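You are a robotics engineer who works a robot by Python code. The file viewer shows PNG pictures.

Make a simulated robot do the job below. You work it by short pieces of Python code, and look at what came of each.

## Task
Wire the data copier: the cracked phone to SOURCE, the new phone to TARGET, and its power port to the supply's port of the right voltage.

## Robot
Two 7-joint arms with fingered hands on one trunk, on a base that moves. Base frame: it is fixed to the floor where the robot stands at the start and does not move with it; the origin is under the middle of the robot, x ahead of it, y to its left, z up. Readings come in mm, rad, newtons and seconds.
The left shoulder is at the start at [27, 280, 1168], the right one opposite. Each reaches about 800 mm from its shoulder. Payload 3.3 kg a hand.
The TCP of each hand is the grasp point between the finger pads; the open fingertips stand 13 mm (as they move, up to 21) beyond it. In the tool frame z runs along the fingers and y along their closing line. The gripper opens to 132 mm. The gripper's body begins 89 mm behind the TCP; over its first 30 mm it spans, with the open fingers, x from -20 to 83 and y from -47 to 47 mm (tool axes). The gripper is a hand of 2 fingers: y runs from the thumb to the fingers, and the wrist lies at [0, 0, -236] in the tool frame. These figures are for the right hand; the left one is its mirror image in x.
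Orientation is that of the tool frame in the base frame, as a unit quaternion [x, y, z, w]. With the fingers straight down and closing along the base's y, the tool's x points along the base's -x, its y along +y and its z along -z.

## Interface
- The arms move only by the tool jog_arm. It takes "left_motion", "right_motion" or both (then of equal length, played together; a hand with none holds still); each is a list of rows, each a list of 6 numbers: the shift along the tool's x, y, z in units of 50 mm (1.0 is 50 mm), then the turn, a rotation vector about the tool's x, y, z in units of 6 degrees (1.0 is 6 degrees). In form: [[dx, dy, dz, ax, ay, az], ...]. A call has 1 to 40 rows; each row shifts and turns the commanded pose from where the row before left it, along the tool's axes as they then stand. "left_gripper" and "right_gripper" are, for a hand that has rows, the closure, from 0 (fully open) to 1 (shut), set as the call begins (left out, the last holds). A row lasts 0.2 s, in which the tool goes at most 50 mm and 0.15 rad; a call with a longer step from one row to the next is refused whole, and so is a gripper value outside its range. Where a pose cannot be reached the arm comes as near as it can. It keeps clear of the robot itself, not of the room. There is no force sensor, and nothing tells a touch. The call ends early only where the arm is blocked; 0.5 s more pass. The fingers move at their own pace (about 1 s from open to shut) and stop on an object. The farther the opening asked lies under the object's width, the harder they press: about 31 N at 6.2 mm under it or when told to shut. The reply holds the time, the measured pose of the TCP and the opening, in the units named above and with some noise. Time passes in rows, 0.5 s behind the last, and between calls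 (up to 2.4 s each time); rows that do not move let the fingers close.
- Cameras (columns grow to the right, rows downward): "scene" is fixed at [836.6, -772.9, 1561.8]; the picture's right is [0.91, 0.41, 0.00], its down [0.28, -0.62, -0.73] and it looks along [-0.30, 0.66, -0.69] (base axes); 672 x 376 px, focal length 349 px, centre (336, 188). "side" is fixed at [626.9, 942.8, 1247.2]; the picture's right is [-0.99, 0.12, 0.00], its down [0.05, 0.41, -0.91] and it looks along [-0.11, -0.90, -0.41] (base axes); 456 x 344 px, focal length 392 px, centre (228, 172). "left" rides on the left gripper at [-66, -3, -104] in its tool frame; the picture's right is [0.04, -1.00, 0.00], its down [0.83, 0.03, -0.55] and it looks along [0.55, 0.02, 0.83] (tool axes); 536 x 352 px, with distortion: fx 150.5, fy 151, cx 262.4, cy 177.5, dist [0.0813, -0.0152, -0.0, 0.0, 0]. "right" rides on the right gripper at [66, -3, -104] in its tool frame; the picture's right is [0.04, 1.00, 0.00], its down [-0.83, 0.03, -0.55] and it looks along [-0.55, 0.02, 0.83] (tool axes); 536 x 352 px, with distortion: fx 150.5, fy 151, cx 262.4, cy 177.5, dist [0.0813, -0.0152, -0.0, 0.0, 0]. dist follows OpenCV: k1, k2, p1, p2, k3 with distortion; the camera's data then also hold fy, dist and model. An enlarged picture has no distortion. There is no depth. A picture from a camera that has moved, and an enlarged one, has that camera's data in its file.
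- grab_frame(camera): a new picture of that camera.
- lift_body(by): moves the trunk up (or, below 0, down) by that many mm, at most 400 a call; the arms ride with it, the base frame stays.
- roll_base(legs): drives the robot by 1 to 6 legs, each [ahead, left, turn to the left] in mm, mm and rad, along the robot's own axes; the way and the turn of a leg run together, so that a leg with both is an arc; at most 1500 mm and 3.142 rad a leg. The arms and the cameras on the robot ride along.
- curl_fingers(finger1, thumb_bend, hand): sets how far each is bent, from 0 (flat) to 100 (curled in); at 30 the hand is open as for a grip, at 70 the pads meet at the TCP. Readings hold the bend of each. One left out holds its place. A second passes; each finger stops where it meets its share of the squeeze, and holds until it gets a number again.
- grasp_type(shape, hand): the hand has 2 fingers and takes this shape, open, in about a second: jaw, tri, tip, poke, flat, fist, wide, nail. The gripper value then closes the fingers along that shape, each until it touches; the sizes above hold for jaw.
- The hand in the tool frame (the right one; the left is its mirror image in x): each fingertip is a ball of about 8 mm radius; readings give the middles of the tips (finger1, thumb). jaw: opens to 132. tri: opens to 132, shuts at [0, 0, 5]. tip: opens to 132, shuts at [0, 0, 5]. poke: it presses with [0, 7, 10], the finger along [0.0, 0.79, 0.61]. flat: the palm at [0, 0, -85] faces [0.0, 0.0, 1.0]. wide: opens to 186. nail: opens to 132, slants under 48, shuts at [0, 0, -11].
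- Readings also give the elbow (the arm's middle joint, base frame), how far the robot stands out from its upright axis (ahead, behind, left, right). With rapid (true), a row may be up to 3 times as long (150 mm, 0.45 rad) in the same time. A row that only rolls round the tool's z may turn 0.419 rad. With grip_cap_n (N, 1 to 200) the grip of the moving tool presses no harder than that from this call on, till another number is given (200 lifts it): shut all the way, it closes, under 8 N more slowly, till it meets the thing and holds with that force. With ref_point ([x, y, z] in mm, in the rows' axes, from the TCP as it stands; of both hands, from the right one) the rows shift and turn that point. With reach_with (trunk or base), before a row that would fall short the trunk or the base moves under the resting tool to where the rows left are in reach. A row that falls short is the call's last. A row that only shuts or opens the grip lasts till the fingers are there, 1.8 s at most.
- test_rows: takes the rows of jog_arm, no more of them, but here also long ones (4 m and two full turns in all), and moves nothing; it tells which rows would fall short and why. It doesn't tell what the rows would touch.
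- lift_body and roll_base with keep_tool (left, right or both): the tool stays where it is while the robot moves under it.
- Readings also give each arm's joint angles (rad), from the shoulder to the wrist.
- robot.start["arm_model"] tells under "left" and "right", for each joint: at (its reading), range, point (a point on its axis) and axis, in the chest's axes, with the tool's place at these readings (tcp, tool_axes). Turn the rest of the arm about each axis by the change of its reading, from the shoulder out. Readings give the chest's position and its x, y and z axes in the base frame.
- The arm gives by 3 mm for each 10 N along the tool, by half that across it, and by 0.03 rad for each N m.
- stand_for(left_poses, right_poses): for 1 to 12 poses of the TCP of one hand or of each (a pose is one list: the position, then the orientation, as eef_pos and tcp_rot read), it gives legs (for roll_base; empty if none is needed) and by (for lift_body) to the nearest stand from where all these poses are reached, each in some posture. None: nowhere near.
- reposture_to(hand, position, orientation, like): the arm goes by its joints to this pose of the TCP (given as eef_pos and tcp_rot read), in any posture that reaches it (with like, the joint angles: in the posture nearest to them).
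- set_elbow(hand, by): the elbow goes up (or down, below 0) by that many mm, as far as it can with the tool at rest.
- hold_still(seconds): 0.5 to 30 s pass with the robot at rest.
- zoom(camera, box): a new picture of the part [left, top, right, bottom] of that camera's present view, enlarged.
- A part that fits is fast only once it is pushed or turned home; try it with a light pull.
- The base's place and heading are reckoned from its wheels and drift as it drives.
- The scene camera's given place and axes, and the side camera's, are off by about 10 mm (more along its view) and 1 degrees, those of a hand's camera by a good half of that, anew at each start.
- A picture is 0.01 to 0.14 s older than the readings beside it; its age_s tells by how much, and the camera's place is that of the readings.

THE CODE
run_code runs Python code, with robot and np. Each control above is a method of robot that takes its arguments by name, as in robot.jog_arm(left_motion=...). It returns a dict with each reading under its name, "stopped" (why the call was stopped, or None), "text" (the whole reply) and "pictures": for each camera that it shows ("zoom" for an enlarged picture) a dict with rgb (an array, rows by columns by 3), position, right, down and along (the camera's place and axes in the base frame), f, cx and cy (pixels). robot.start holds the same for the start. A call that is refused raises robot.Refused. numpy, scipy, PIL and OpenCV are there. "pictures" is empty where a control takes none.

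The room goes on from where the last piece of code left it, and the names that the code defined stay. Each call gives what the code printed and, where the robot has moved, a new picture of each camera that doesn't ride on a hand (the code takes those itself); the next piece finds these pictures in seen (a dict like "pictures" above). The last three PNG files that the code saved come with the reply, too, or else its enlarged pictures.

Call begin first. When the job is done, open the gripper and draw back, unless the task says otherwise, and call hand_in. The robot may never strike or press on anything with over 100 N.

Request:
begin()

```text
The code runs in /workdir/runs/start0.
t: 0.0
left_eef_pos: [424.7, 128.2, 1057.5]
left_tcp_rot: [0.0, 1.0, 0.0, -0.001]
left_opening: 131.8
left_shape: jaw
left_bend: [30.0, 30.0]
left_fingertips: [[0.5, 74.1, 4.1], [-0.3, -75.4, 4.9]]
left_joint angles: [2.391, 0.031, -2.155, 1.363, -1.223, 0.876, -1.894]
left_elbow: [242.6, 266.4, 1363.0]
right_eef_pos: [358.0, -197.9, 1119.5]
right_tcp_rot: [0.0, 1.0, 0.001, 0.0]
right_opening: 131.9
right_shape: jaw
right_bend: [30.0, 30.0]
right_fingertips: [[-0.5, 74.1, 5.0], [0.6, -73.5, 5.5]]
right_joint angles: [2.566, 0.325, -1.983, 1.672, -1.461, 0.881, 1.201]
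right_elbow: [199.1, -346.7, 1395.8]
trunk travel left (down, up): [-450.0, 311.0]
robot x, y, heading: [-1.9, 2.2, -0.004]
stands out: [517.0, 280.0, 345.0, 416.0]
chest position: [11.0, 0.2, 1167.6]
chest axes: [[0.9993, 0.0, -0.037], [0.0, 1.0, 0.0005], [0.037, -0.0005, 0.9993]]
at 0 s; pictures: scene, side
```

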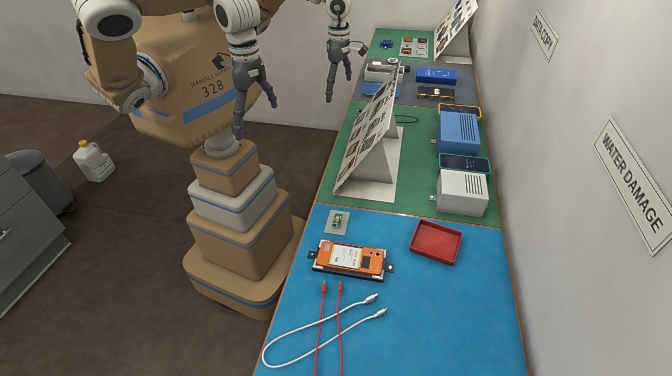

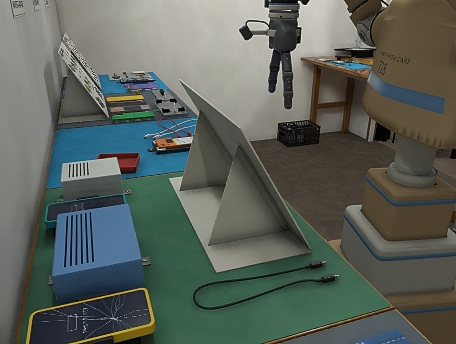

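```python
from PIL import Image
import cv2, json
print(robot.start.keys())
print(robot.start['arm_model'])
def save(p,name):
    Image.fromarray(p['rgb']).save(name)
r=robot.grab_frame(camera='left'); print(r['text']); pl=r['pictures']['left']; save(pl,'l.png')
print({k:v for k,v in pl.items() if k!='rgb'})
r=robot.grab_frame(camera='right'); save(r['pictures']['right'],'r.png')
r=robot.zoom(camera='scene',box=[320,60,520,230]); save(r['pictures']['zoom'],'z.png')
print({k:(v if k!='rgb' else v.shape) for k,v in r['pictures']['zoom'].items()})
```

```text
dict_keys(['stopped', 'text', 't', 'left_eef_pos', 'left_tcp_rot', 'left_opening', 'left_shape', 'left_bend', 'left_fingertips', 'left_joint angles', 'left_elbow', 'right_eef_pos', 'right_tcp_rot', 'right_opening', 'right_shape', 'right_bend', 'right_fingertips', 'right_joint angles', 'right_elbow', 'trunk travel left (down, up)', 'robot x, y, heading', 'stands out', 'chest position', 'chest axes', 'pictures', 'arm_model'])
{'left': {'at': [2.39128, 0.03107, -2.15548, 1.36223, -1.22365, 0.87598, -1.89351], 'range': [[-1.15192, 2.96706], [-0.40143, 2.56563], [-2.56563, 2.56563], [0.03491, 2.51327], [-1.46608, 1.46608], [-2.00713, 2.00713], [-3.00197, 3.00197]], 'point': [[15.6, 214.7, 0.8], [15.6, 280.8, 0.7], [74.9, 283.5, 64.8], [225.2, 266.3, 204.3], [351.3, 111.8, 187.9], [404.6, 129.0, 144.6], [406.7, 129.0, 89.7]], 'axis': [[0.0, -1.0, 0.0005], [-0.734, 0.0003, 0.6791], [-0.6788, -0.0313, -0.7336], [0.6004, 0.5514, -0.5791], [-0.5766, -0.2032, -0.7913], [-0.3168, 0.9484, -0.0127], [-0.0393, 0.0003, 0.9992]], 'slides': [False, False, False, False, False, False, False], 'tcp': [413.9, 129.0, -91.5], 'tool_axes': [[-0.9992, 0.0001, -0.0393], [0.0001, 1.0, -0.0003], [0.0393, -0.0003, -0.9992]]}, 'right': {'at': [2.56563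, 0.32515, -1.98304, 1.67255, -1.46102, 0.88226, 1.20114], 'range': [[-1.15192, 2.96706], [-0.40143, 2.56563], [-2.56563, 2.56563], [0.03491, 2.51327], [-1.46608, 1.46608], [-2.00713, 2.00713], [-3.00197, 3.00197]], 'point': [[15.6, -213.6, 0.9], [15.6, -279.7, 1.0], [60.4, -307.6, 70.6], [179.0, -348.0, 233.8], [282.2, -177.1, 246.0], [334.9, -196.9, 203.1], [337.1, -196.9, 148.2]], 'axis': [[0.0, -1.0, 0.0005], [0.8407, -0.0003, -0.5415], [0.5131, -0.3191, 0.7968], [-0.7009, 0.38, 0.6036], [0.5607, -0.2293, 0.7956], [0.3613, 0.9323, 0.0141], [0.0404, -0.0005, -0.9992]], 'slides': [False, False, False, False, False, False, False], 'tcp': [344.4, -197.0, -33.0], 'tool_axes': [[-0.9992, 0.0003, -0.0404], [0.0003, 1.0, -0.0005], [0.0404, -0.0005, -0.9992]]}}
taken
{'position': array([ 493.3,  124.7, 1160.4]), 'right': array([-4.080e-02, -9.992e-01,  8.000e-04]), 'down': array([-0.8307,  0.0344,  0.5555]), 'along': array([-0.5551,  0.022 , -0.8315]), 'f': 150.5, 'cx': 262.4, 'cy': 177.5, 'fy': 151.0, 'dist': array([ 0.0813, -0.0152, -0.    ,  0.    ,  0.    ]), 'model': 'radial', 'age_s': 0.051}
{'position': array([ 836.6, -772.9, 1561.8]), 'right': array([0.9118, 0.4106, 0.    ]), 'down': array([ 0.2813, -0.6247, -0.7285]), 'along': array([-0.2991,  0.6642, -0.6851]), 'f': 771.1, 'cx': 150.2, 'cy': 283.1, 'age_s': 0.1, 'rgb': (376, 672, 3)}
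at 0 s; pictures: l.png, r.png, z.png
```

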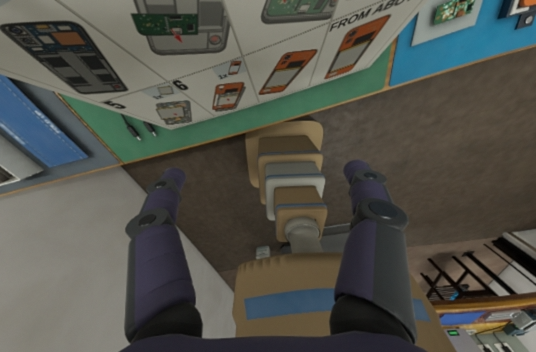

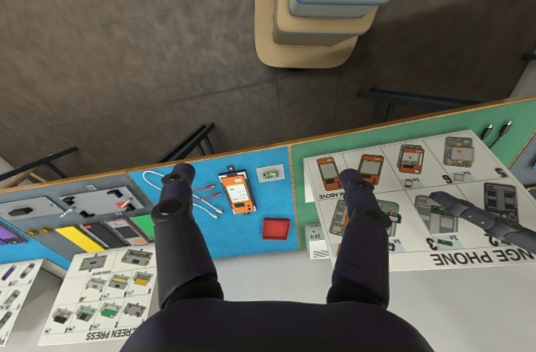

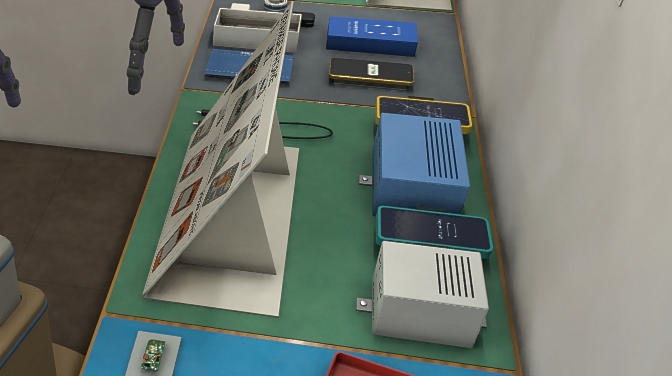

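```python
def zm(cam,box,name):
    r=robot.zoom(camera=cam,box=box); p=r['pictures']['zoom']; save(p,name); return p
z1=zm('side',[10,140,230,344],'z1.png')
z2=zm('scene',[240,260,420,376],'z2.png')
z3=zm('side',[170,230,370,344],'z3.png')
```

```text
at 0 s; pictures: z1.png, z2.png, z3.png
```

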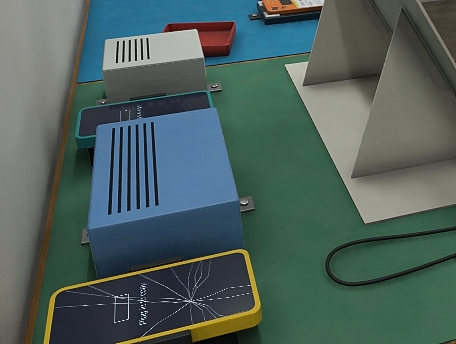

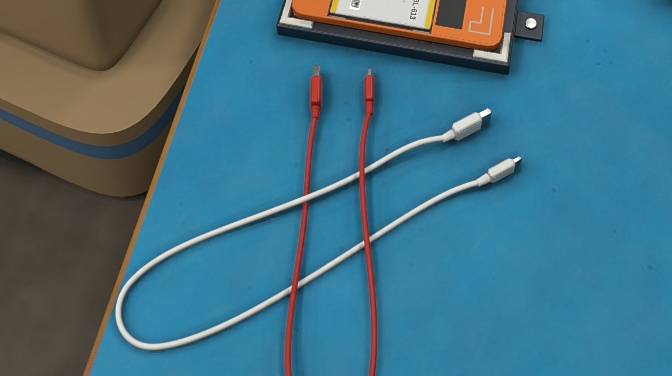

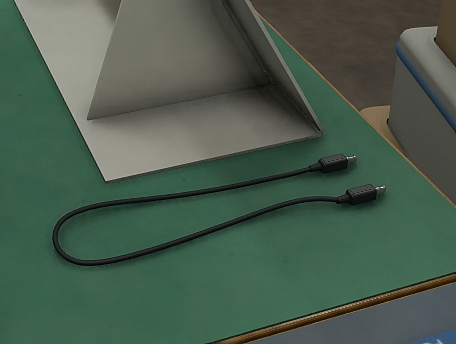

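```python
from scipy.spatial.transform import Rotation as Rot
np.set_printoptions(precision=3,suppress=True,linewidth=150)
def ray(p,u,v):
    if 'dist' in p and p.get('dist') is not None:
        K=np.array([[p['f'],0,p['cx']],[0,p.get('fy',p['f']),p['cy']],[0,0,1.]])
        x,y=cv2.undistortPointsIter(np.array([[[u,v]]],float),K,np.array(p['dist'],float),None,None,(3,100,1e-9))[0,0]
    else:
        x=(u-p['cx'])/p['f']; y=(v-p['cy'])/p['f']
    d=np.array(p['along'])+x*np.array(p['right'])+y*np.array(p['down'])
    return np.array(p['position'],float),d/np.linalg.norm(d)
def tri(*obs):
    A=np.zeros((3,3));b=np.zeros(3);rs=[]
    for p,u,v in obs:
        o,d=ray(p,u,v);M=np.eye(3)-np.outer(d,d);A+=M;b+=M@o;rs.append((o,M))
    X=np.linalg.solve(A,b)
    return X,[round(float(np.linalg.norm(M@(X-o))),1) for o,M in rs]
def onz(p,u,v,z):
    o,d=ray(p,u,v);return o+d*(z-o[2])/d[2]
def onplane(p,u,v,P,n):
    o,d=ray(p,u,v);return o+d*np.dot(np.array(P)-o,n)/np.dot(d,n)
def proj(p,X):
    q=np.array(X,float)-p['position'];x=q@p['right']/(q@p['along']);y=q@p['down']/(q@p['along'])
    if 'dist' in p:
        r2=x*x+y*y;k=1+p['dist'][0]*r2+p['dist'][1]*r2*r2;x*=k;y*=k
    return np.array([p['cx']+p['f']*x,p['cy']+p.get('fy',p['f'])*y])
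sc=robot.start['pictures']['scene'];sd=robot.start['pictures']['side']
z0=r['pictures']['zoom']
print('card base corner far-left',tri((z0,299,148),(z3,106,181)))
print('card base corner far-right',tri((z0,279,316),(z1,285,65)))
print('copier screw',tri((z0,365,180),(z1,245,203)))
print('supply screw',tri((z0,363,303),(z1,214,86)))
print('card top left',tri((z0,291,2),(sd,180,79)))
print('card top right',tri((z0,266,153),(sd,181,80)))
print('black plug',tri((z0,198,113),(z3,335,163)))
```

```text
card base corner far-left (array([590.805, 392.128, 801.805]), [10.3, 10.3])
card base corner far-right (array([681.297, -18.605, 796.838]), [11.2, 11.2])
copier screw (array([718.52 , 339.927, 802.025]), [11.3, 11.3])
supply screw (array([783.137,  47.746, 801.183]), [10.2, 10.2])
card top left (array([ 609.545,  235.738, 1117.822]), [19.3, 19.3])
card top right (array([ 636.025,  -20.311, 1055.515]), [11.1, 11.1])
black plug (array([403.847, 404.659, 815.125]), [0.9, 0.9])
at 0 s; pictures: none, as the robot has not moved
```

```python
def topdown(p,z,x0,x1,y0,y1,s=1.0,R=np.eye(3),O=np.zeros(3)):
    # image: up=+x, left=+y
    xs=np.arange(x1,x0,-1/s);ys=np.arange(y1,y0,-1/s)
    X,Y=np.meshgrid(xs,ys,indexing='ij');P=np.stack([X,Y,np.full_like(X,z)],-1)@R.T+O
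    q=P-p['position'];w=q@p['along'];x=q@p['right']/w;y=q@p['down']/w
    if 'dist' in p:
        r2=x*x+y*y;k=1+p['dist'][0]*r2+p['dist'][1]*r2*r2;x=x*k;y=y*k
    u=p['cx']+p['f']*x;v=p['cy']+p.get('fy',p['f'])*y;u[w<0]=-9
    return cv2.remap(p['rgb'],u.astype(np.float32),v.astype(np.float32),cv2.INTER_CUBIC)
def grid(im,x0,x1,y0,y1,s,step=100):
    im=im.copy()
    for x in np.arange(np.ceil(x0/step)*step,x1,step):
        v=int((x1-x)*s);cv2.line(im,(0,v),(im.shape[1],v),(255,255,0),1);cv2.putText(im,str(int(x)),(2,v-2),0,0.4,(255,255,0))
    for y in np.arange(np.ceil(y0/step)*step,y1,step):
        u=int((y1-y)*s);cv2.line(im,(u,0),(u,im.shape[0]),(255,255,0),1);cv2.putText(im,str(int(y)),(u+2,12),0,0.4,(255,255,0))
    return im
a=(250,1100,-800,800)
Image.fromarray(grid(topdown(sc,800,*a,s=0.8),*a,0.8)).save('td.png')
for uv in [(253,376),(316,203),(352,100)]: print('front',onz(sc,*uv,800))
for uv in [(528,376),(503,225),(482,115)]: print('back',onz(sc,*uv,800))
```

```text
front [ 579.018 -610.688  800.   ]
front [ 475.813 -120.284  800.   ]
front [337.657 504.994 800.   ]
back [1087.335 -381.783  800.   ]
back [1004.026   21.048  800.   ]
back [870.748 610.36  800.   ]
at 0 s; pictures: td.png
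```

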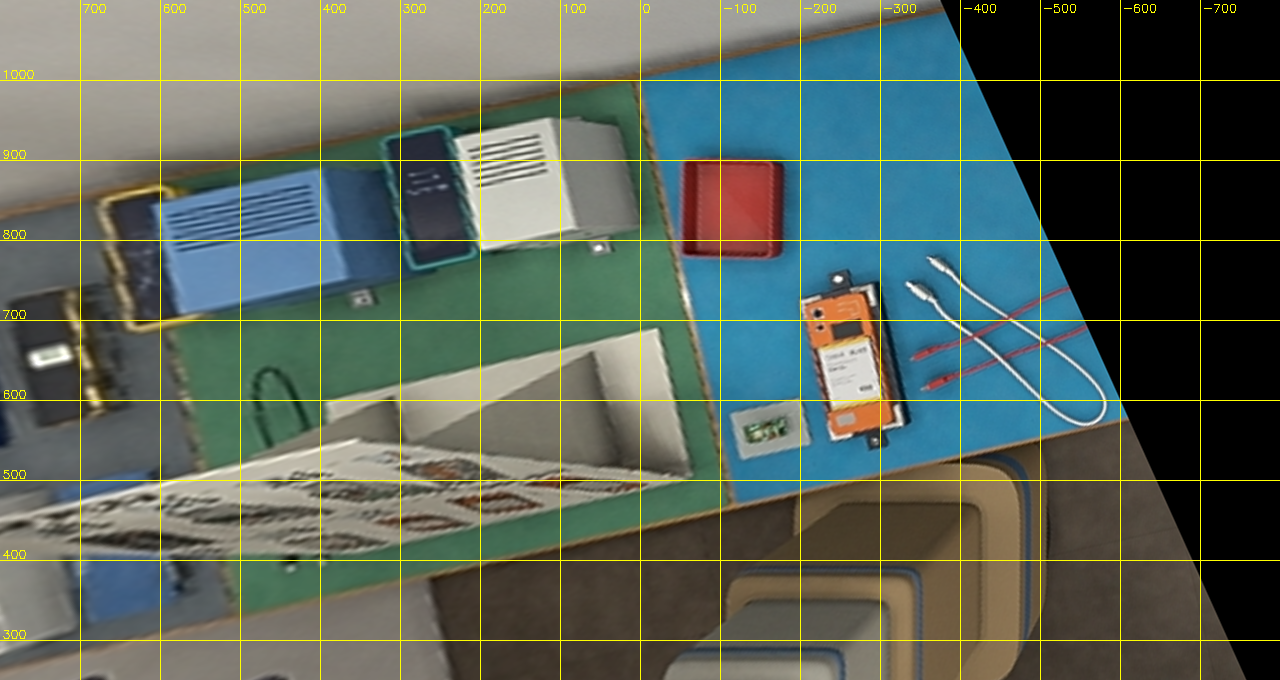

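```python
TH=np.radians(12.3)
RB=Rot.from_euler('z',TH).as_matrix()
def B(u,v,z): return RB@np.array([u,v,z],float)
def toB(X): return RB.T@np.array(X,float)
S=robot.start
def upd(r):
    global S
    if 'right_eef_pos' in r: S=r
    if r.get('stopped'): print('STOPPED:',r['stopped'])
    return r
def pose(h): return np.array(S[h+'_eef_pos'],float),Rot.from_quat(S[h+'_tcp_rot']).as_matrix()
RD=Rot.from_quat([0,1,0,0]).as_matrix()
def ori(yaw=0,pitch=0,roll=0):
    # yaw deg from bench-forward, pitch>0: fingers lean forward
    return RB@Rot.from_euler('z',yaw,degrees=True).as_matrix()@Rot.from_euler('x',roll,degrees=True).as_matrix()@Rot.from_euler('y',-pitch,degrees=True).as_matrix()@RD
def rows_between(p0,R0,p1,R1,step=40,ang=0.13):
    rv=Rot.from_matrix(R0.T@R1).as_rotvec()
    n=int(max(1,np.ceil(np.linalg.norm(p1-p0)/step),np.ceil(np.linalg.norm(rv)/ang)))
    rows=[];R=R0.copy()
    for i in range(n):
        d=R.T@((p1-p0)/n)
        rows.append(list(map(float,d/50))+list(map(float,np.degrees(rv/n)/6)))
        R=R@Rot.from_rotvec(rv/n).as_matrix()
    return rows
def path_rows(h,wps,step=40,ang=0.13):
    p,R=pose(h);rows=[]
    for q,Q in wps:
        if Q is None:Q=R
        q=np.array(q,float);rows+=rows_between(p,R,q,Q,step,ang);p,R=q,Q
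    return rows
def test(h,wps,step=40):
    r=robot.test_rows(**{h+'_motion':path_rows(h,wps,step)});return r['text']
def go(h,wps,step=40,ang=0.13,grip=None,**kw):
    rows=path_rows(h,wps,step,ang)
    for i in range(0,len(rows),40):
        k={h+'_motion':rows[i:i+40]};k.update(kw)
        if grip is not None:k[h+'_gripper']=grip
        r=upd(robot.jog_arm(**k))
        if r.get('stopped'):break
    p,R=pose(h);Q=[w[1] for w in wps if w[1] is not None]
    print(h,'at B',toB(p).round(1),'err',toB(p-wps[-1][0]).round(1),'ang',np.degrees(RB.T@Rot.from_matrix(R@Q[-1].T).as_rotvec()).round(1) if Q else '','open',S[h+'_opening'])
    return r
def gf(cam,name=None):
    p=robot.grab_frame(camera=cam)['pictures'][cam]
    if name:save(p,name)
    return p
z=zm('scene',[60,0,380,330],'z1.png')
z=zm('side',[280,0,456,344],'z2.png')
z=zm('left',[170,60,420,330],'z3.png')
for u in (700,750): 
  for pitch in (0,20):
    q=Rot.from_matrix(ori(0,pitch)).as_quat()
    print(u,pitch,robot.stand_for(right_poses=[list(B(u,v,830))+list(q) for v in (0,250)])['text'])
```

```text
700 0 legs: [[150.0, 150.0, 0.0], [0.0, 0.0, 1.047]]
by: 0.0
700 20 legs: [[150.0, 225.0, 0.0], [0.0, 0.0, 0.524]]
by: -100.0
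750 0 legs: [[150.0, 225.0, 0.0], [0.0, 0.0, 1.047]]
by: 0.0
750 20 legs: [[75.0, 375.0, 0.0], [0.0, 0.0, 0.524]]
by: 0.0
at 0 s; pictures: scene, side, z1.png, z2.png, z3.png
```

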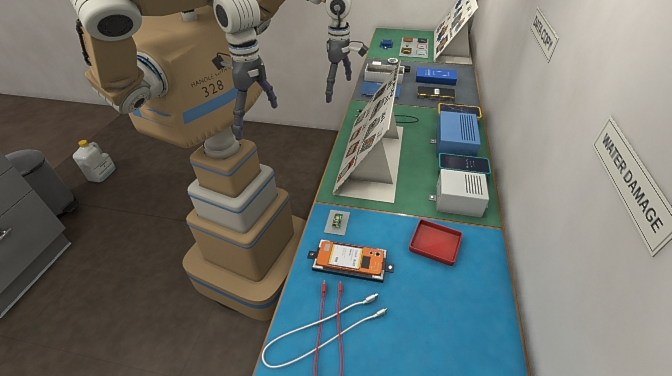

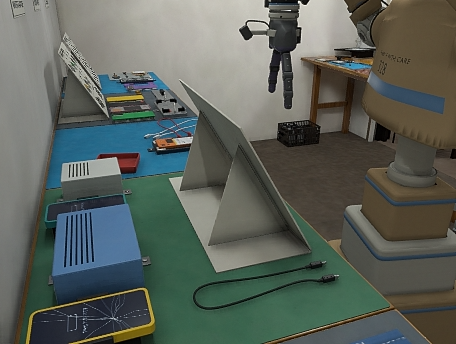

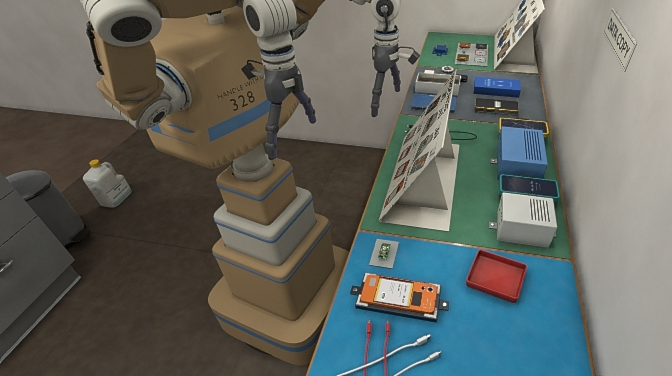

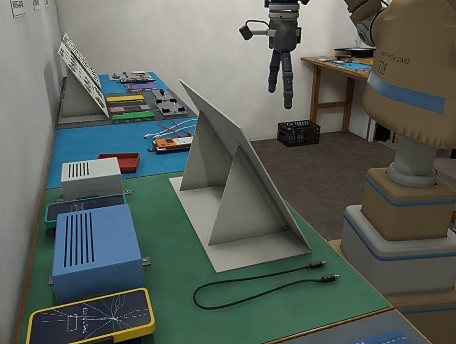

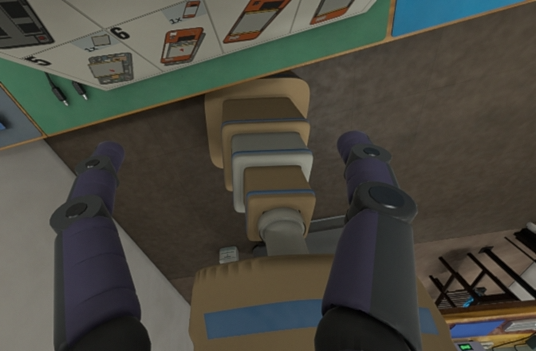

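```python
za=zm('scene',[150,130,330,330],'z1.png')
zb=zm('side',[300,120,456,300],'z2.png')
zc=zm('right',[130,0,470,170],'z3.png')
```

```text
at 0 s; pictures: z1.png, z2.png, z3.png
```

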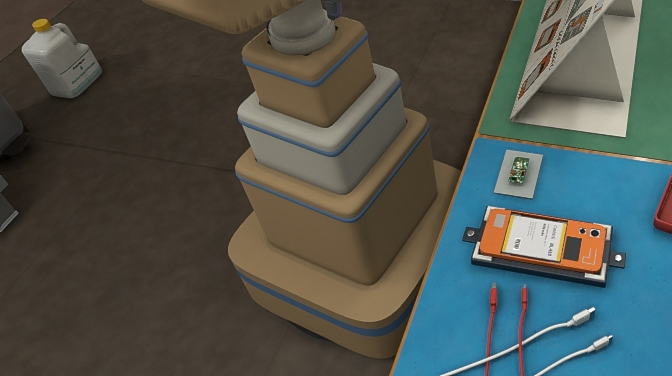

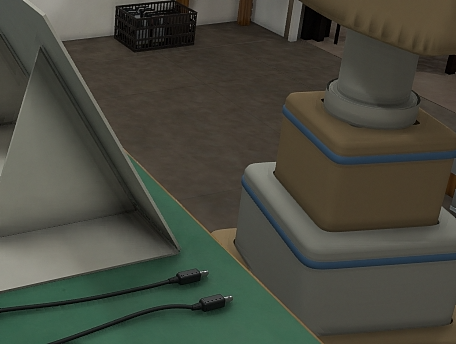

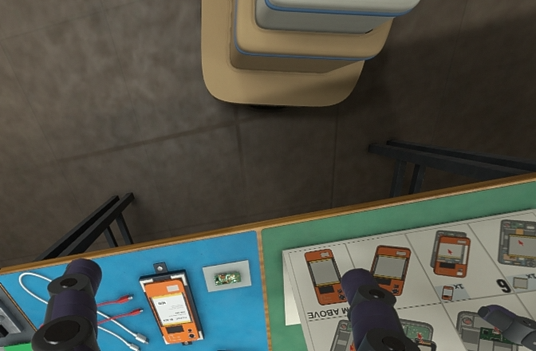

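```python
print('top box FR',tri((za,314,85),(zb,283,108)))
print('top box FL',tri((za,367,38),(zb,338,159)))
print('gray FR',tri((za,331,154),(zb,244,179)))
print('gray FL',tri((za,400,81),(zb,309,264)))
for uv in [(370,147),(132,195),(215,100),(345,100)]: print(uv,toB(onz(zc,*uv,0)))
for uv in [(215,100),(345,100)]: print(uv,onz(zc,*uv,230))
print('edge',toB(onz(zc,5,270,800)),toB(onz(zc,260,227,800)),toB(onz(zc,530,176,800)))
print('card',toB(onz(zc,283,251,803)),toB(onz(zc,530,212,803)))
print(toB(np.array([636.025,-20.311,1055.515])))
for uv in [(380,74),(373,110)]: print('chest',onplane(sd,*uv,[0,150,0],[0,1,0]),onplane(sd,*uv,[0,0,0],[0,1,0]))
```

```text
top box FR (array([ 92.229, -71.766, 742.752]), [6.7, 6.7])
top box FL (array([ 94.839,  98.943, 741.862]), [11.0, 11.0])
gray FR (array([ 122.858, -106.959,  596.278]), [5.9, 5.9])
gray FL (array([131.41 , 139.147, 601.872]), [8.6, 8.6])
(370, 147) [471.045 376.601   0.   ]
(132, 195) [ 486.099 -689.593    0.   ]
(215, 100) [ 196.929 -245.088    0.   ]
(345, 100) [284.665 254.417   0.   ]
(215, 100) [ 253.393 -198.129  230.   ]
(345, 100) [236.593 213.367 230.   ]
edge [ 418.777 -697.893  800.   ] [ 416.811 -207.076  800.   ] [406.177 213.776 800.   ]
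card [ 468.849 -169.434  803.   ] [467.278 238.777 803.   ]
[ 617.099 -155.337 1055.515]
chest [ 209.152  150.    1094.767] [ 130.112    0.    1065.927]
chest [ 212.21   150.    1017.257] [133.749   0.    973.751]
at 0 s; pictures: none, as the robot has not moved
```

```python
r=upd(robot.lift_body(by=130));print(r['text'])
def base(): 
    x,y,h=S['robot x, y, heading'];return np.array([x,y,0.]),h
def drive(u,v,hd=0,**kw):
    p,h=base();d=Rot.from_euler('z',-h).as_matrix()@(B(u,v,0)-p)
    dh=TH+np.radians(hd)-h
    legs=[[float(d[0]),float(d[1]),0.0]]
    if abs(dh)>0.01: legs.append([0.,0.,float(dh)])
    r=upd(robot.roll_base(legs=legs,**kw));p,h=base();print('base B',toB(p).round(1),'hd',round(np.degrees(h-TH),1));return r
r=drive(190,0);print(r['text'])
```

```text
t: 2.1
left_eef_pos: [426.8, 127.7, 1187.6]
left_tcp_rot: [0.0, 1.0, 0.001, -0.002]
left_opening: 131.8
left_shape: jaw
left_bend: [30.0, 30.0]
left_fingertips: [[0.5, 74.1, 4.1], [-0.3, -75.4, 4.9]]
left_joint angles: [2.377, 0.007, -2.215, 1.342, -1.166, 0.915, -1.885]
left_elbow: [235.2, 258.3, 1494.9]
right_eef_pos: [359.4, -197.9, 1249.7]
right_tcp_rot: [0.0, 1.0, 0.002, -0.001]
right_opening: 131.9
right_shape: jaw
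right_bend: [30.0, 30.0]
right_fingertips: [[-0.5, 74.1, 5.0], [0.6, -73.5, 5.5]]
right_joint angles: [2.534, 0.312, -2.002, 1.642, -1.459, 0.885, 1.176]
right_elbow: [194.8, -344.4, 1522.5]
trunk travel left (down, up): [-580.0, 181.0]
robot x, y, heading: [-1.9, 2.2, -0.004]
stands out: [518.0, 280.0, 344.0, 414.0]
chest position: [6.5, -0.5, 1297.7]
chest axes: [[0.9999, 0.0, -0.0106], [0.0, 1.0, 0.0005], [0.0106, -0.0005, 0.9999]]
base B [195.8  -6.5   0. ] hd 0.7
t: 5.2
left_eef_pos: [578.3, 259.5, 1189.3]
left_tcp_rot: [-0.112, 0.994, 0.0, -0.002]
left_opening: 131.8
left_shape: jaw
left_bend: [30.0, 30.0]
left_fingertips: [[0.5, 74.1, 4.1], [-0.3, -75.4, 4.9]]
left_joint angles: [2.379, 0.007, -2.213, 1.344, -1.166, 0.913, -1.885]
left_elbow: [363.4, 344.7, 1496.8]
right_eef_pos: [585.7, -72.5, 1251.5]
right_tcp_rot: [-0.112, 0.994, -0.001, -0.001]
right_opening: 131.9
right_shape: jaw
right_bend: [30.0, 30.0]
right_fingertips: [[-0.5, 74.1, 5.0], [0.6, -73.5, 5.5]]
right_joint angles: [2.534, 0.311, -2.002, 1.641, -1.461, 0.887, 1.175]
right_elbow: [459.5, -251.0, 1521.8]
trunk travel left (down, up): [-580.0, 181.0]
robot x, y, heading: [192.7, 35.4, 0.227]
stands out: [517.0, 304.0, 343.0, 414.0]
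chest position: [197.7, 41.5, 1296.9]
chest axes: [[0.9746, 0.2235, -0.0105], [-0.2235, 0.9747, 0.0008], [0.0104, 0.0015, 0.9999]]
at 5 s; pictures: scene, side
```

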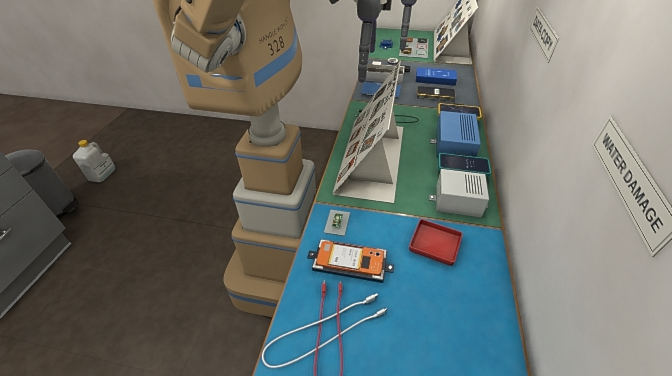

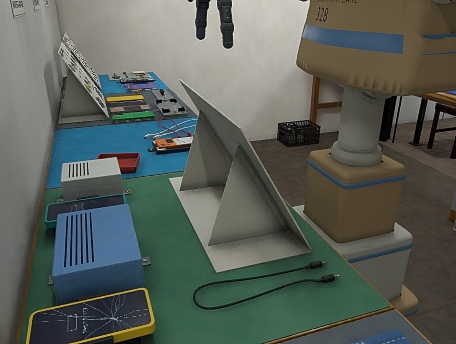

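```python
AM=robot.start['arm_model']
def fk(h,q,cp=None,ca=None):
    m=AM[h];R=np.eye(3);t=np.zeros(3);pts=[]
    for i in range(7):
        P=np.array(m['point'][i]);a=np.array(m['axis'][i]);a=a/np.linalg.norm(a)
        pts.append(R@P+t)
        Ri=Rot.from_rotvec(a*(q[i]-m['at'][i])).as_matrix()
        t=R@(P-Ri@P)+t;R=R@Ri
    tcp=R@np.array(m['tcp'])+t;Rt=R@np.array(m['tool_axes']).T
    cp=np.array(S['chest position']) if cp is None else cp
    C=np.array(S['chest axes']).T if ca is None else ca
    return cp+C@tcp,C@Rt,np.array([cp+C@p for p in pts])
def arm(h):
    p,R,pts=fk(h,S[h+'_joint angles']);print(h,'q',S[h+'_joint angles'],'elbow',toB(pts[3]).round(),'j5',toB(pts[4]).round(),'wrist',toB(pts[5]).round(),'chest',toB(S['chest position']).round())
for h in('left','right'):
    print(fk(h,S[h+'_joint angles'])[0],S[h+'_eef_pos']);arm(h)
print(test('right',[(B(730,-100,1130),ori(0,10))]))
print(test('right',[(B(720,-120,1130),ori(0,0))]))
```

```text
[ 573.904  259.977 1190.451] [578.3, 259.5, 1189.3]
left q [2.379, 0.007, -2.213, 1.344, -1.166, 0.913, -1.885] elbow [ 430.  261. 1495.] j5 [ 562.  113. 1470.] wrist [ 616.  131. 1427.] chest [ 202.   -2. 1297.]
[ 581.152  -72.748 1251.072] [585.7, -72.5, 1251.5]
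right q [2.534, 0.311, -2.002, 1.641, -1.461, 0.887, 1.175] elbow [ 395. -344. 1524.] j5 [ 501. -175. 1532.] wrist [ 552. -195. 1487.] chest [ 202.   -2. 1297.]
every row is in reach
right fingertips at the last pose, as now bent (base frame): [[718.0, 130.0, 1126.0], [749.0, -14.0, 1125.0]]
right hand would fall short: row 6 (row 6: joint 3 at its end (1 is at the shoulder); short by 24.0 mm and 0.0 rad; another posture of the arm reaches the last pose; with reach_with the robot looks for a place from which the rows are in reach)
right fingertips at the last pose, as now bent (base frame): [[711.0, 108.0, 1126.0], [743.0, -36.0, 1125.0]]
at 5 s; pictures: scene, side
```

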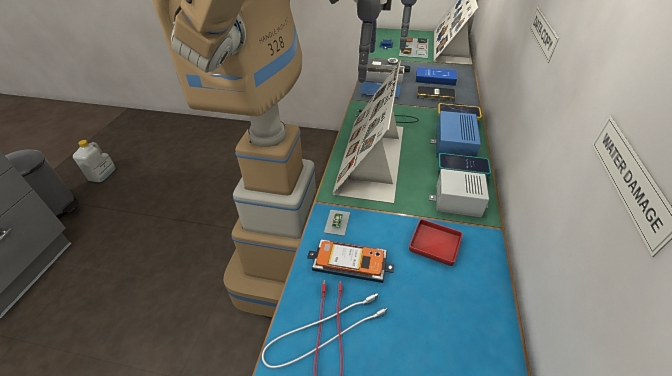

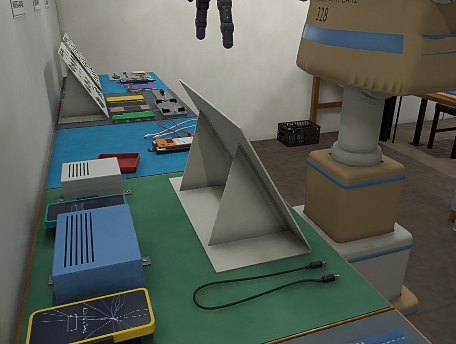

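```python
go('right',[(B(730,-100,1140),ori(0,10))]);arm('right')
p1=gf('right','r.png')
p1z=zm('right',[170,60,470,260],'z1.png')
```

```text
right at B [ 727.1 -100.7 1139.9] err [-2.9 -0.7 -0.1] ang [-0. -0.  0.] open 131.9
right q [2.128, -0.195, -2.354, 0.874, -1.094, 0.812, 1.133] elbow [ 470. -201. 1429.] j5 [ 627.  -78. 1415.] wrist [ 682. -100. 1376.] chest [ 202.   -0. 1298.]
at 8 s; pictures: scene, side, r.png, z1.png
```

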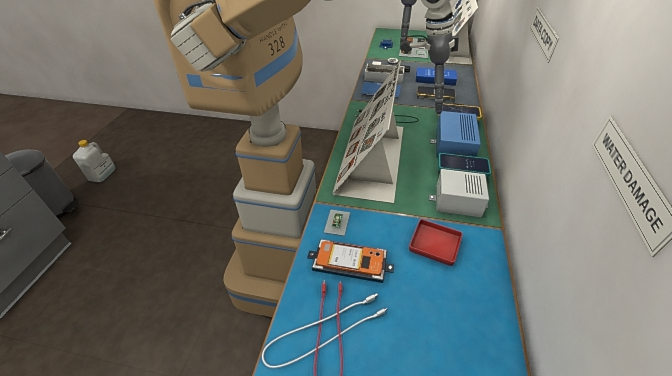

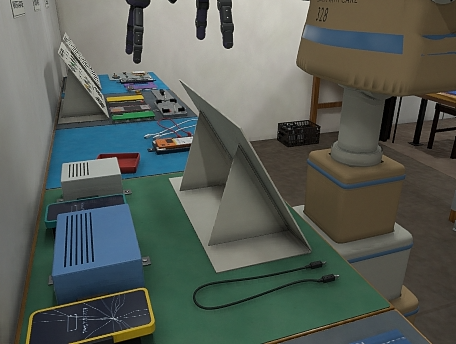

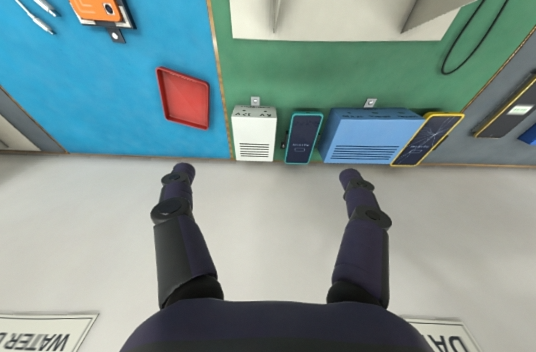

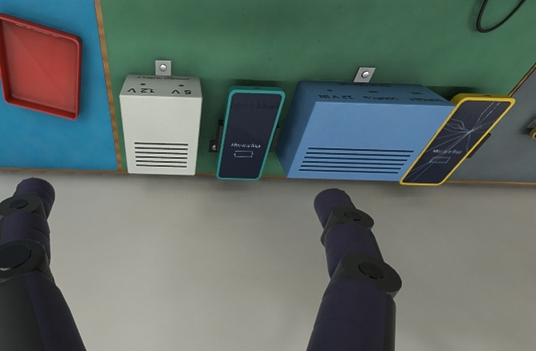

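```python
def zat(cam,X,half=25,name=None,p=None):
    p=p or gf(cam)
    u,v=proj(p,X);H,W=p['rgb'].shape[:2]
    hw=half*W/H
    u=np.clip(u,hw,W-hw);v=np.clip(v,half,H-half)
    z=robot.zoom(camera=cam,box=[float(u-hw),float(v-half),float(u+hw),float(v+half)])['pictures']['zoom']
    if name:save(z,name)
    return z
def rect(p,O,ex,ey,w,h,s):
    # view of plane through O (centre), ex to the right, ey up; w,h in mm ; s px/mm
    a=(np.arange(int(w*s))+0.5)/s-w/2;b=h/2-(np.arange(int(h*s))+0.5)/s
    A,Bb=np.meshgrid(a,b);P=np.array(O)+A[...,None]*ex+Bb[...,None]*ey
    q=P-p['position'];ww=q@p['along'];x=q@p['right']/ww;y=q@p['down']/ww
    if 'dist' in p:
        r2=x*x+y*y;k=1+p['dist'][0]*r2+p['dist'][1]*r2*r2;x=x*k;y=y*k
    u=p['cx']+p['f']*x;v=p['cy']+p.get('fy',p['f'])*y;u[ww<0]=-9
    return cv2.remap(p['rgb'],u.astype(np.float32),v.astype(np.float32),cv2.INTER_CUBIC)
EU,EV,EZ=RB[:,0],RB[:,1],RB[:,2]
def ticks(im,c1,c2,w,h,s,step,sg1=-1,col=(255,255,0),full=False):
    im=np.ascontiguousarray(im)
    for a in np.arange(np.ceil((c1-w/2)/step)*step,c1+w/2,step):
        x=int(round((sg1*(a-c1)+w/2)*s-0.5));cv2.line(im,(x,0),(x,im.shape[0] if full else 8),col,1);cv2.putText(im,'%g'%a,(x+2,18),0,0.35,col)
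    for b in np.arange(np.ceil((c2-h/2)/step)*step,c2+h/2,step):
        y=int(round((c2-b+h/2)*s-0.5));cv2.line(im,(0,y),(im.shape[1] if full else 8,y),col,1);cv2.putText(im,'%g'%b,(10,y+4),0,0.35,col)
    return im
def front(p,u,v,z,w,h,s,step=10,full=False): return ticks(rect(p,B(u,v,z),-EV,EZ,w,h,s),v,z,w,h,s,step,full=full)
def top(p,u,v,z,w,h,s,step=10,full=False): return ticks(rect(p,B(u,v,z),-EV,EU,w,h,s),v,u,w,h,s,step,full=full)
def sv(im,name): Image.fromarray(im).save(name)
za=zat('right',B(790,-100,850),30);zb=zat('right',B(790,200,850),40);zc=zat('right',B(790,30,850),30)
sv(np.vstack([za['rgb'][::-1,::-1],zb['rgb'][::-1,::-1]]),'z1.png')
sv(top(p1,700,0,800,1000,600,1.2,50),'z2.png')
sv(zc['rgb'][::-1,::-1],'z3.png')
```

```text
at 8 s; pictures: z1.png, z2.png, z3.png
```

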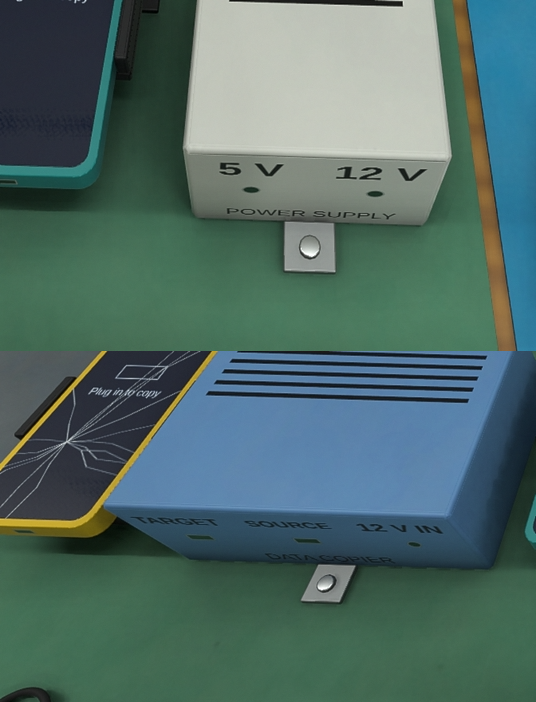

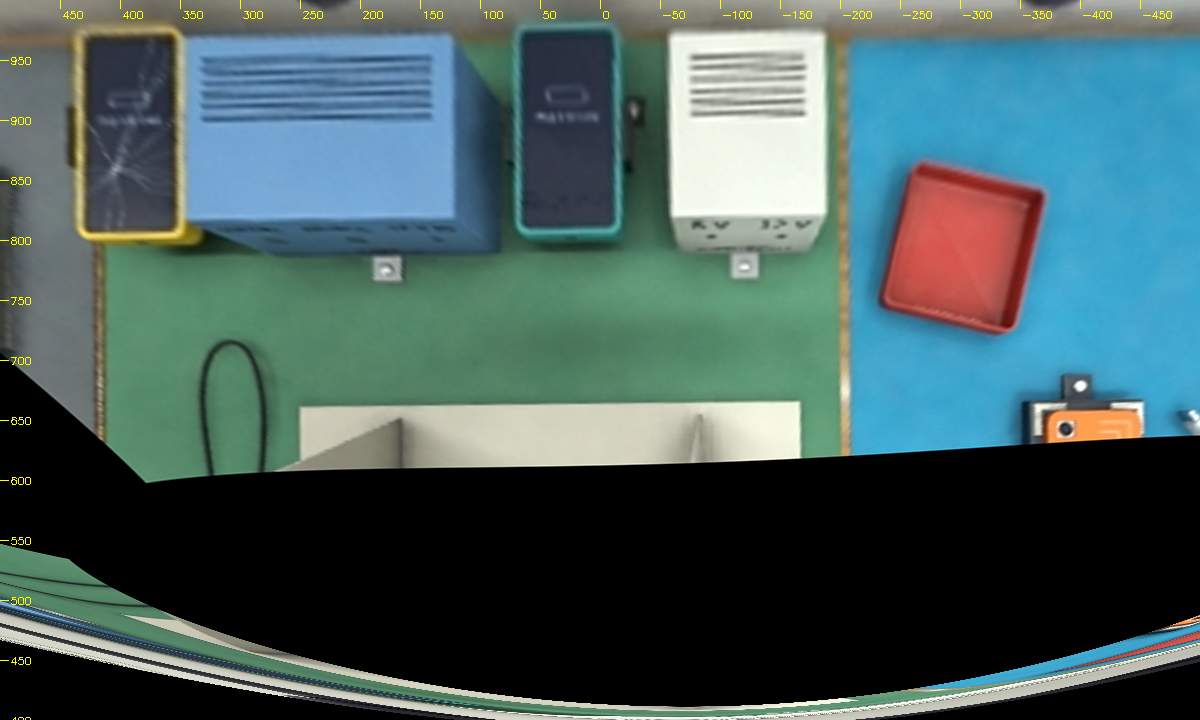

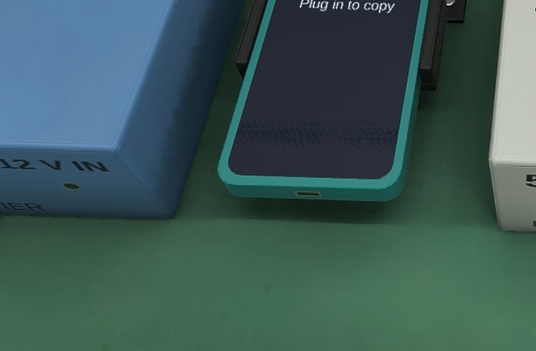

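```python
def zfix(cam,X,half):
    p=robot.start['pictures'][cam];return zat(cam,X,half,p=p)
a=zm('scene',[300,268,412,331],'z1.png')
b=zm('side',[285,240,361,297],'z2.png')
go('right',[(B(600,-350,1150),ori(0,0)),(B(560,-520,1000),ori(0,-15))]);arm('right')
p2=gf('right','r.png')
```

```text
right at B [ 562.  -519.6  998.6] err [ 2.   0.4 -1.4] ang [ 0.1 -0.2 -0. ] open 131.9
right q [1.97, 0.752, -2.567, 1.112, -1.311, 0.637, 0.218] elbow [ 438. -469. 1361.] j5 [ 624. -479. 1288.] wrist [ 618. -520. 1230.] chest [ 202.   -4. 1297.]
at 12 s; pictures: scene, side, z1.png, z2.png, r.png
```

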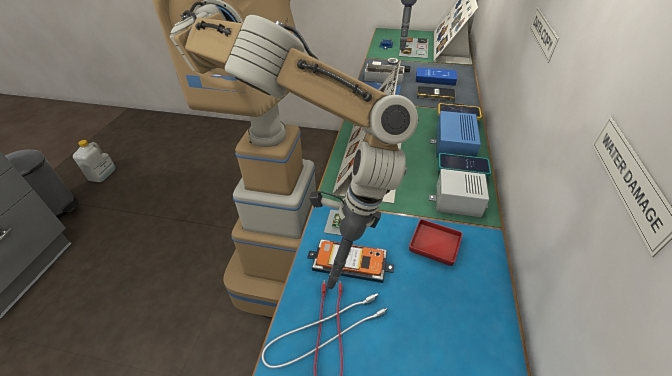

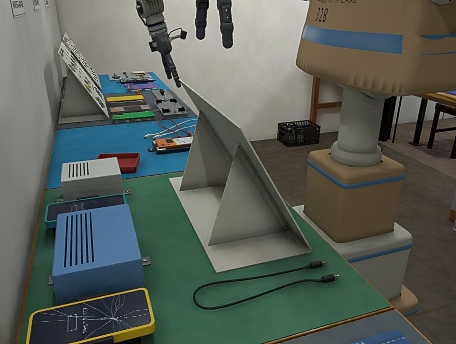

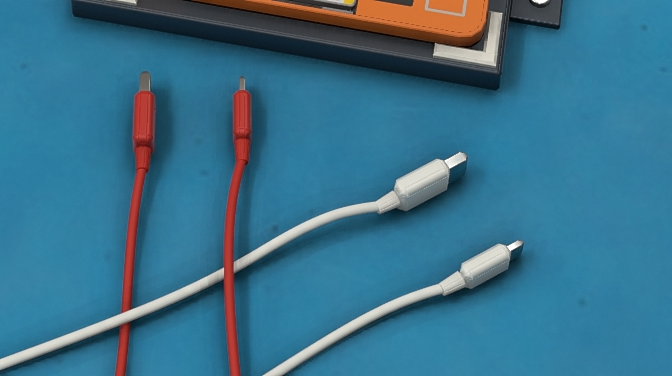

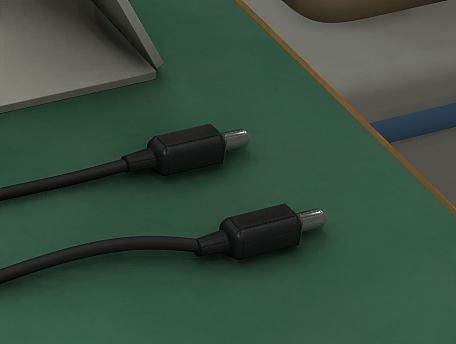

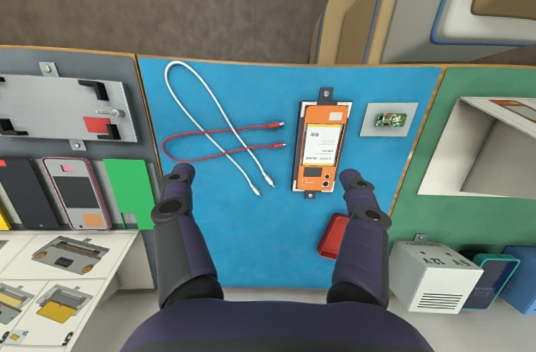

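```python
za=zm('right',[236,110,326,169],'a.png');zb=zm('right',[216,160,306,219],'b.png');zc=zm('right',[140,50,340,205],'z2.png')
sv(np.vstack([za['rgb'],zb['rgb']]),'z1.png')
sv(top(zc,560,-600,803,400,330,3,50),'z3.png')
```

```text
at 12 s; pictures: z2.png, z1.png, z3.png
```

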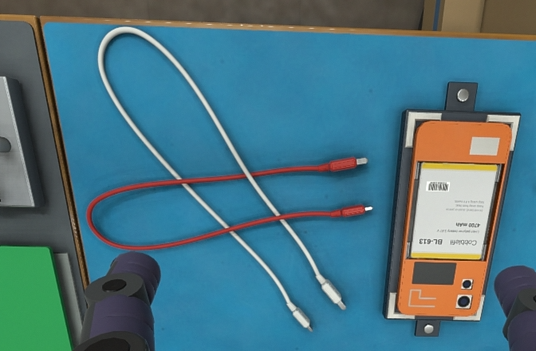

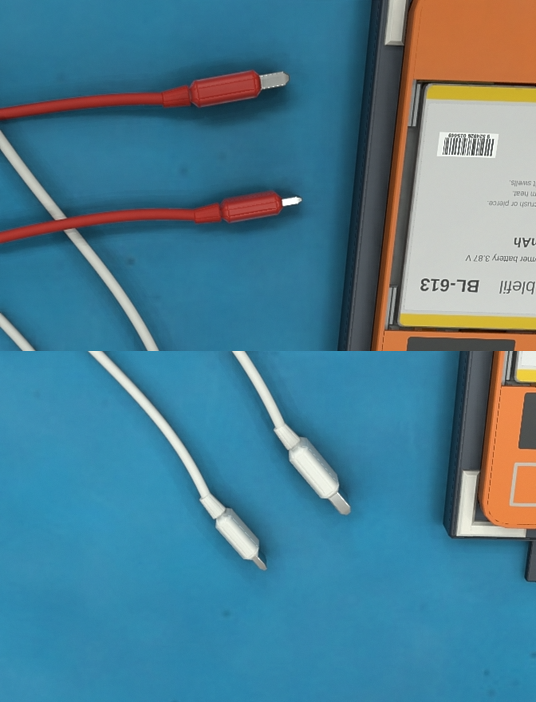

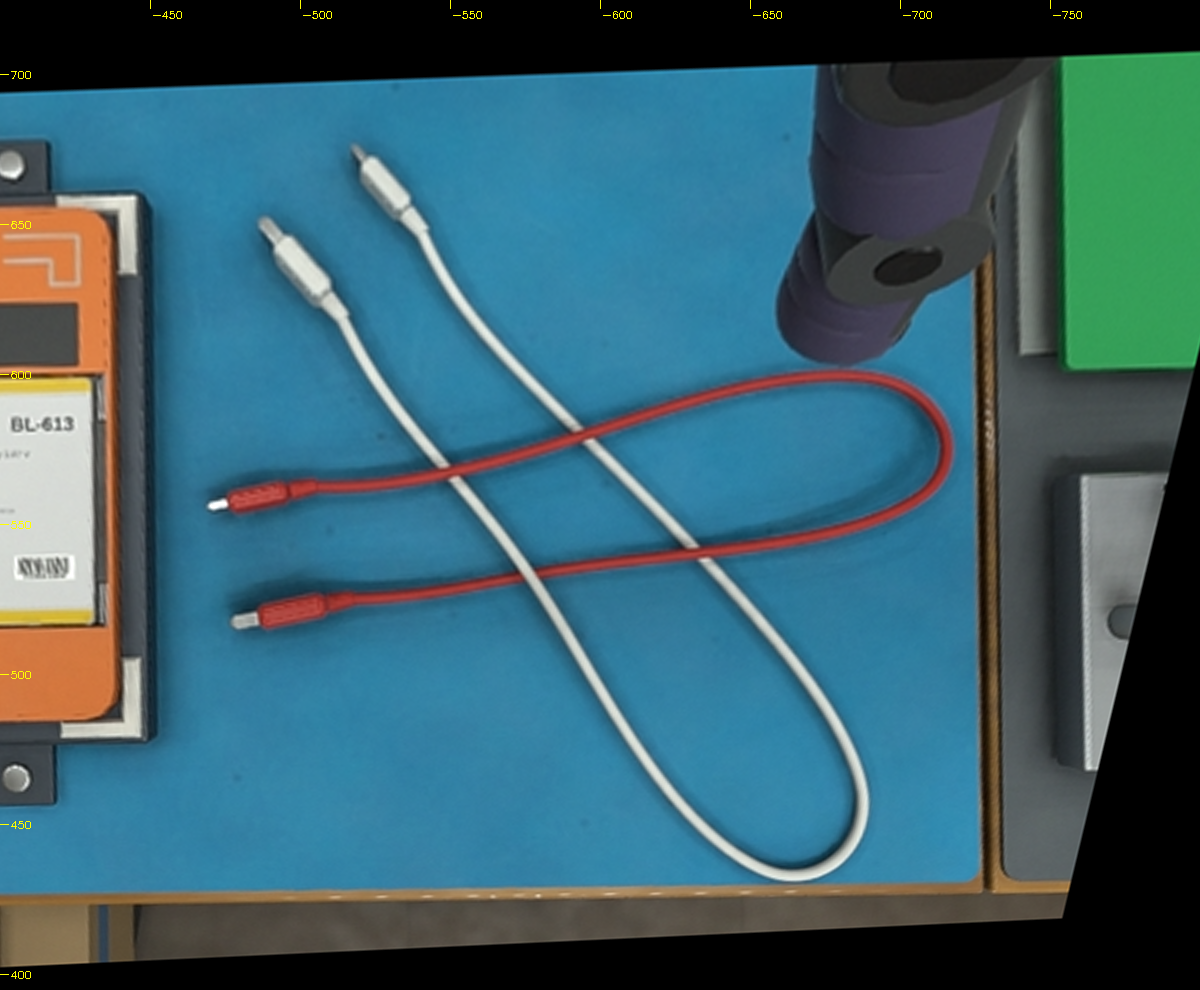

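```python
w=[(B(580,-480,885),ori(0,0))]
print(test('right',w))
go('right',w);arm('right')
p3=gf('right','r.png')
za=zat('right',B(518,-495,807),30);zb=zat('right',B(558,-487,807),30);zc=zat('right',B(640,-500,807),30);zd=zat('right',B(662,-528,807),30)
sv(np.vstack([np.hstack([za['rgb'][::-1,::-1],zb['rgb'][::-1,::-1]]),np.hstack([zc['rgb'][::-1,::-1],zd['rgb'][::-1,::-1]])]),'z1.png')
V3=(za,zb,zc,zd)
```

```text
every row is in reach
right fingertips at the last pose, as now bent (base frame): [[652.0, -272.0, 880.0], [684.0, -417.0, 880.0]]
right at B [ 579.7 -480.1  885.2] err [-0.3 -0.1  0.2] ang [0.1 0.2 0.1] open 131.9
right q [1.651, 0.979, -2.203, 1.414, -1.011, 0.126, 0.463] elbow [ 404. -511. 1294.] j5 [ 573. -472. 1194.] wrist [ 576. -480. 1123.] chest [ 201.   -4. 1298.]
at 13 s; pictures: scene, side, r.png, z1.png
```

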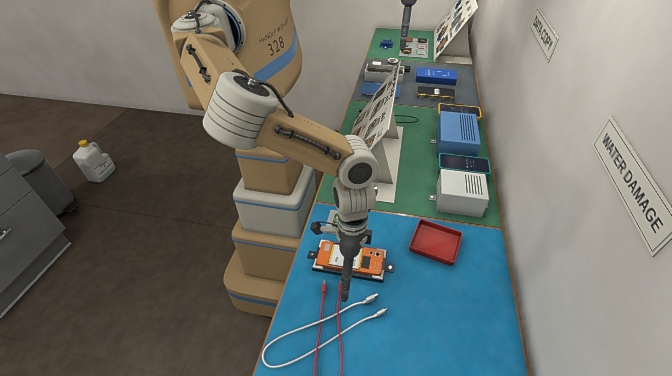

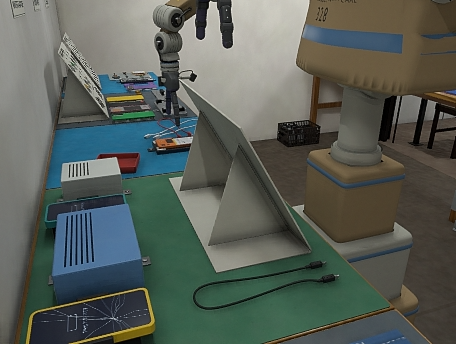

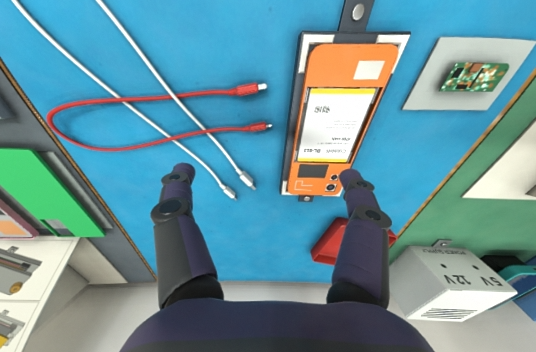

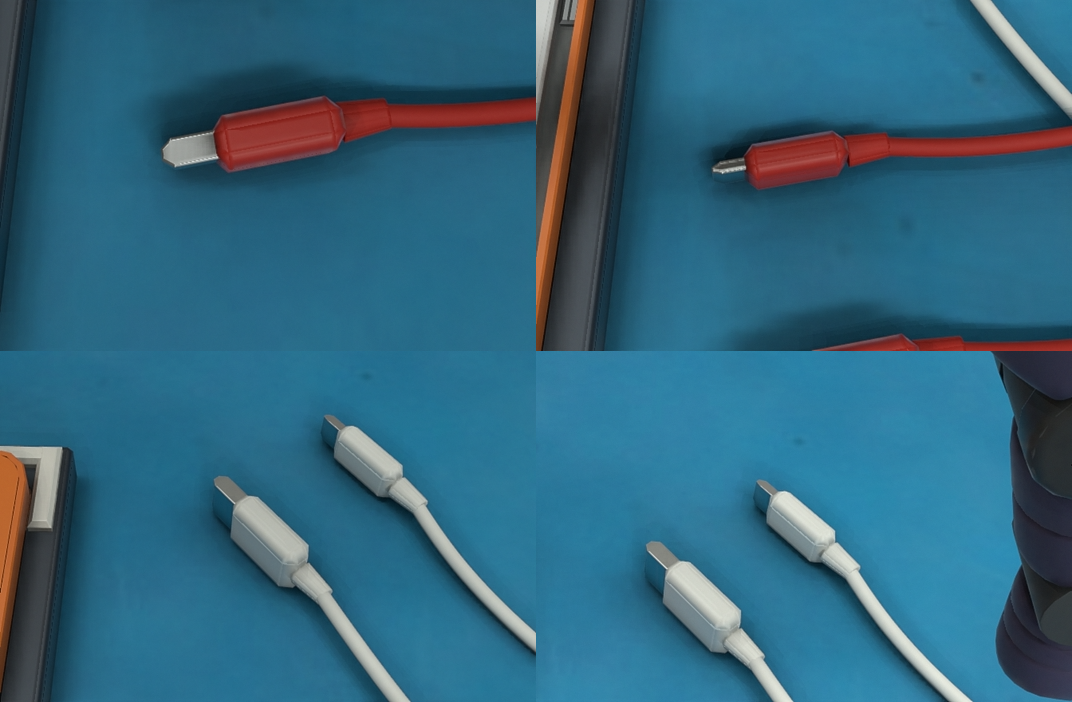

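```python
w=[(B(545,-500,900),ori(-45,20)),(B(560,-500,860),ori(-60,35))]
print(test('right',w))
go('right',w);arm('right')
p4=gf('right','r.png')
def quad(cam,Xs,name,half=30):
    p=gf(cam);zs=[zat(cam,X,half,p=p) for X in Xs];ims=[z['rgb'][::-1,::-1] for z in zs]
    if len(ims)%2: ims.append(np.zeros_like(ims[0]))
    sv(np.vstack([np.hstack(ims[i:i+2]) for i in range(0,len(ims),2)]),name);return zs
V4=quad('right',[B(518,-495,807),B(558,-487,807),B(640,-500,807),B(662,-528,807)],'z1.png')
```

```text
every row is in reach
right fingertips at the last pose, as now bent (base frame): [[710.0, -320.0, 856.0], [600.0, -420.0, 856.0]]
right at B [ 562.4 -499.   860.5] err [2.4 1.  0.5] ang [ 0.2  0.1 -0.3] open 131.9
right q [1.389, 0.92, -2.11, 1.792, -1.168, -0.824, 2.018] elbow [ 414. -498. 1247.] j5 [ 518. -381. 1123.] wrist [ 493. -382. 1057.] chest [ 204.   -3. 1298.]
at 16 s; pictures: scene, side, r.png, z1.png
```

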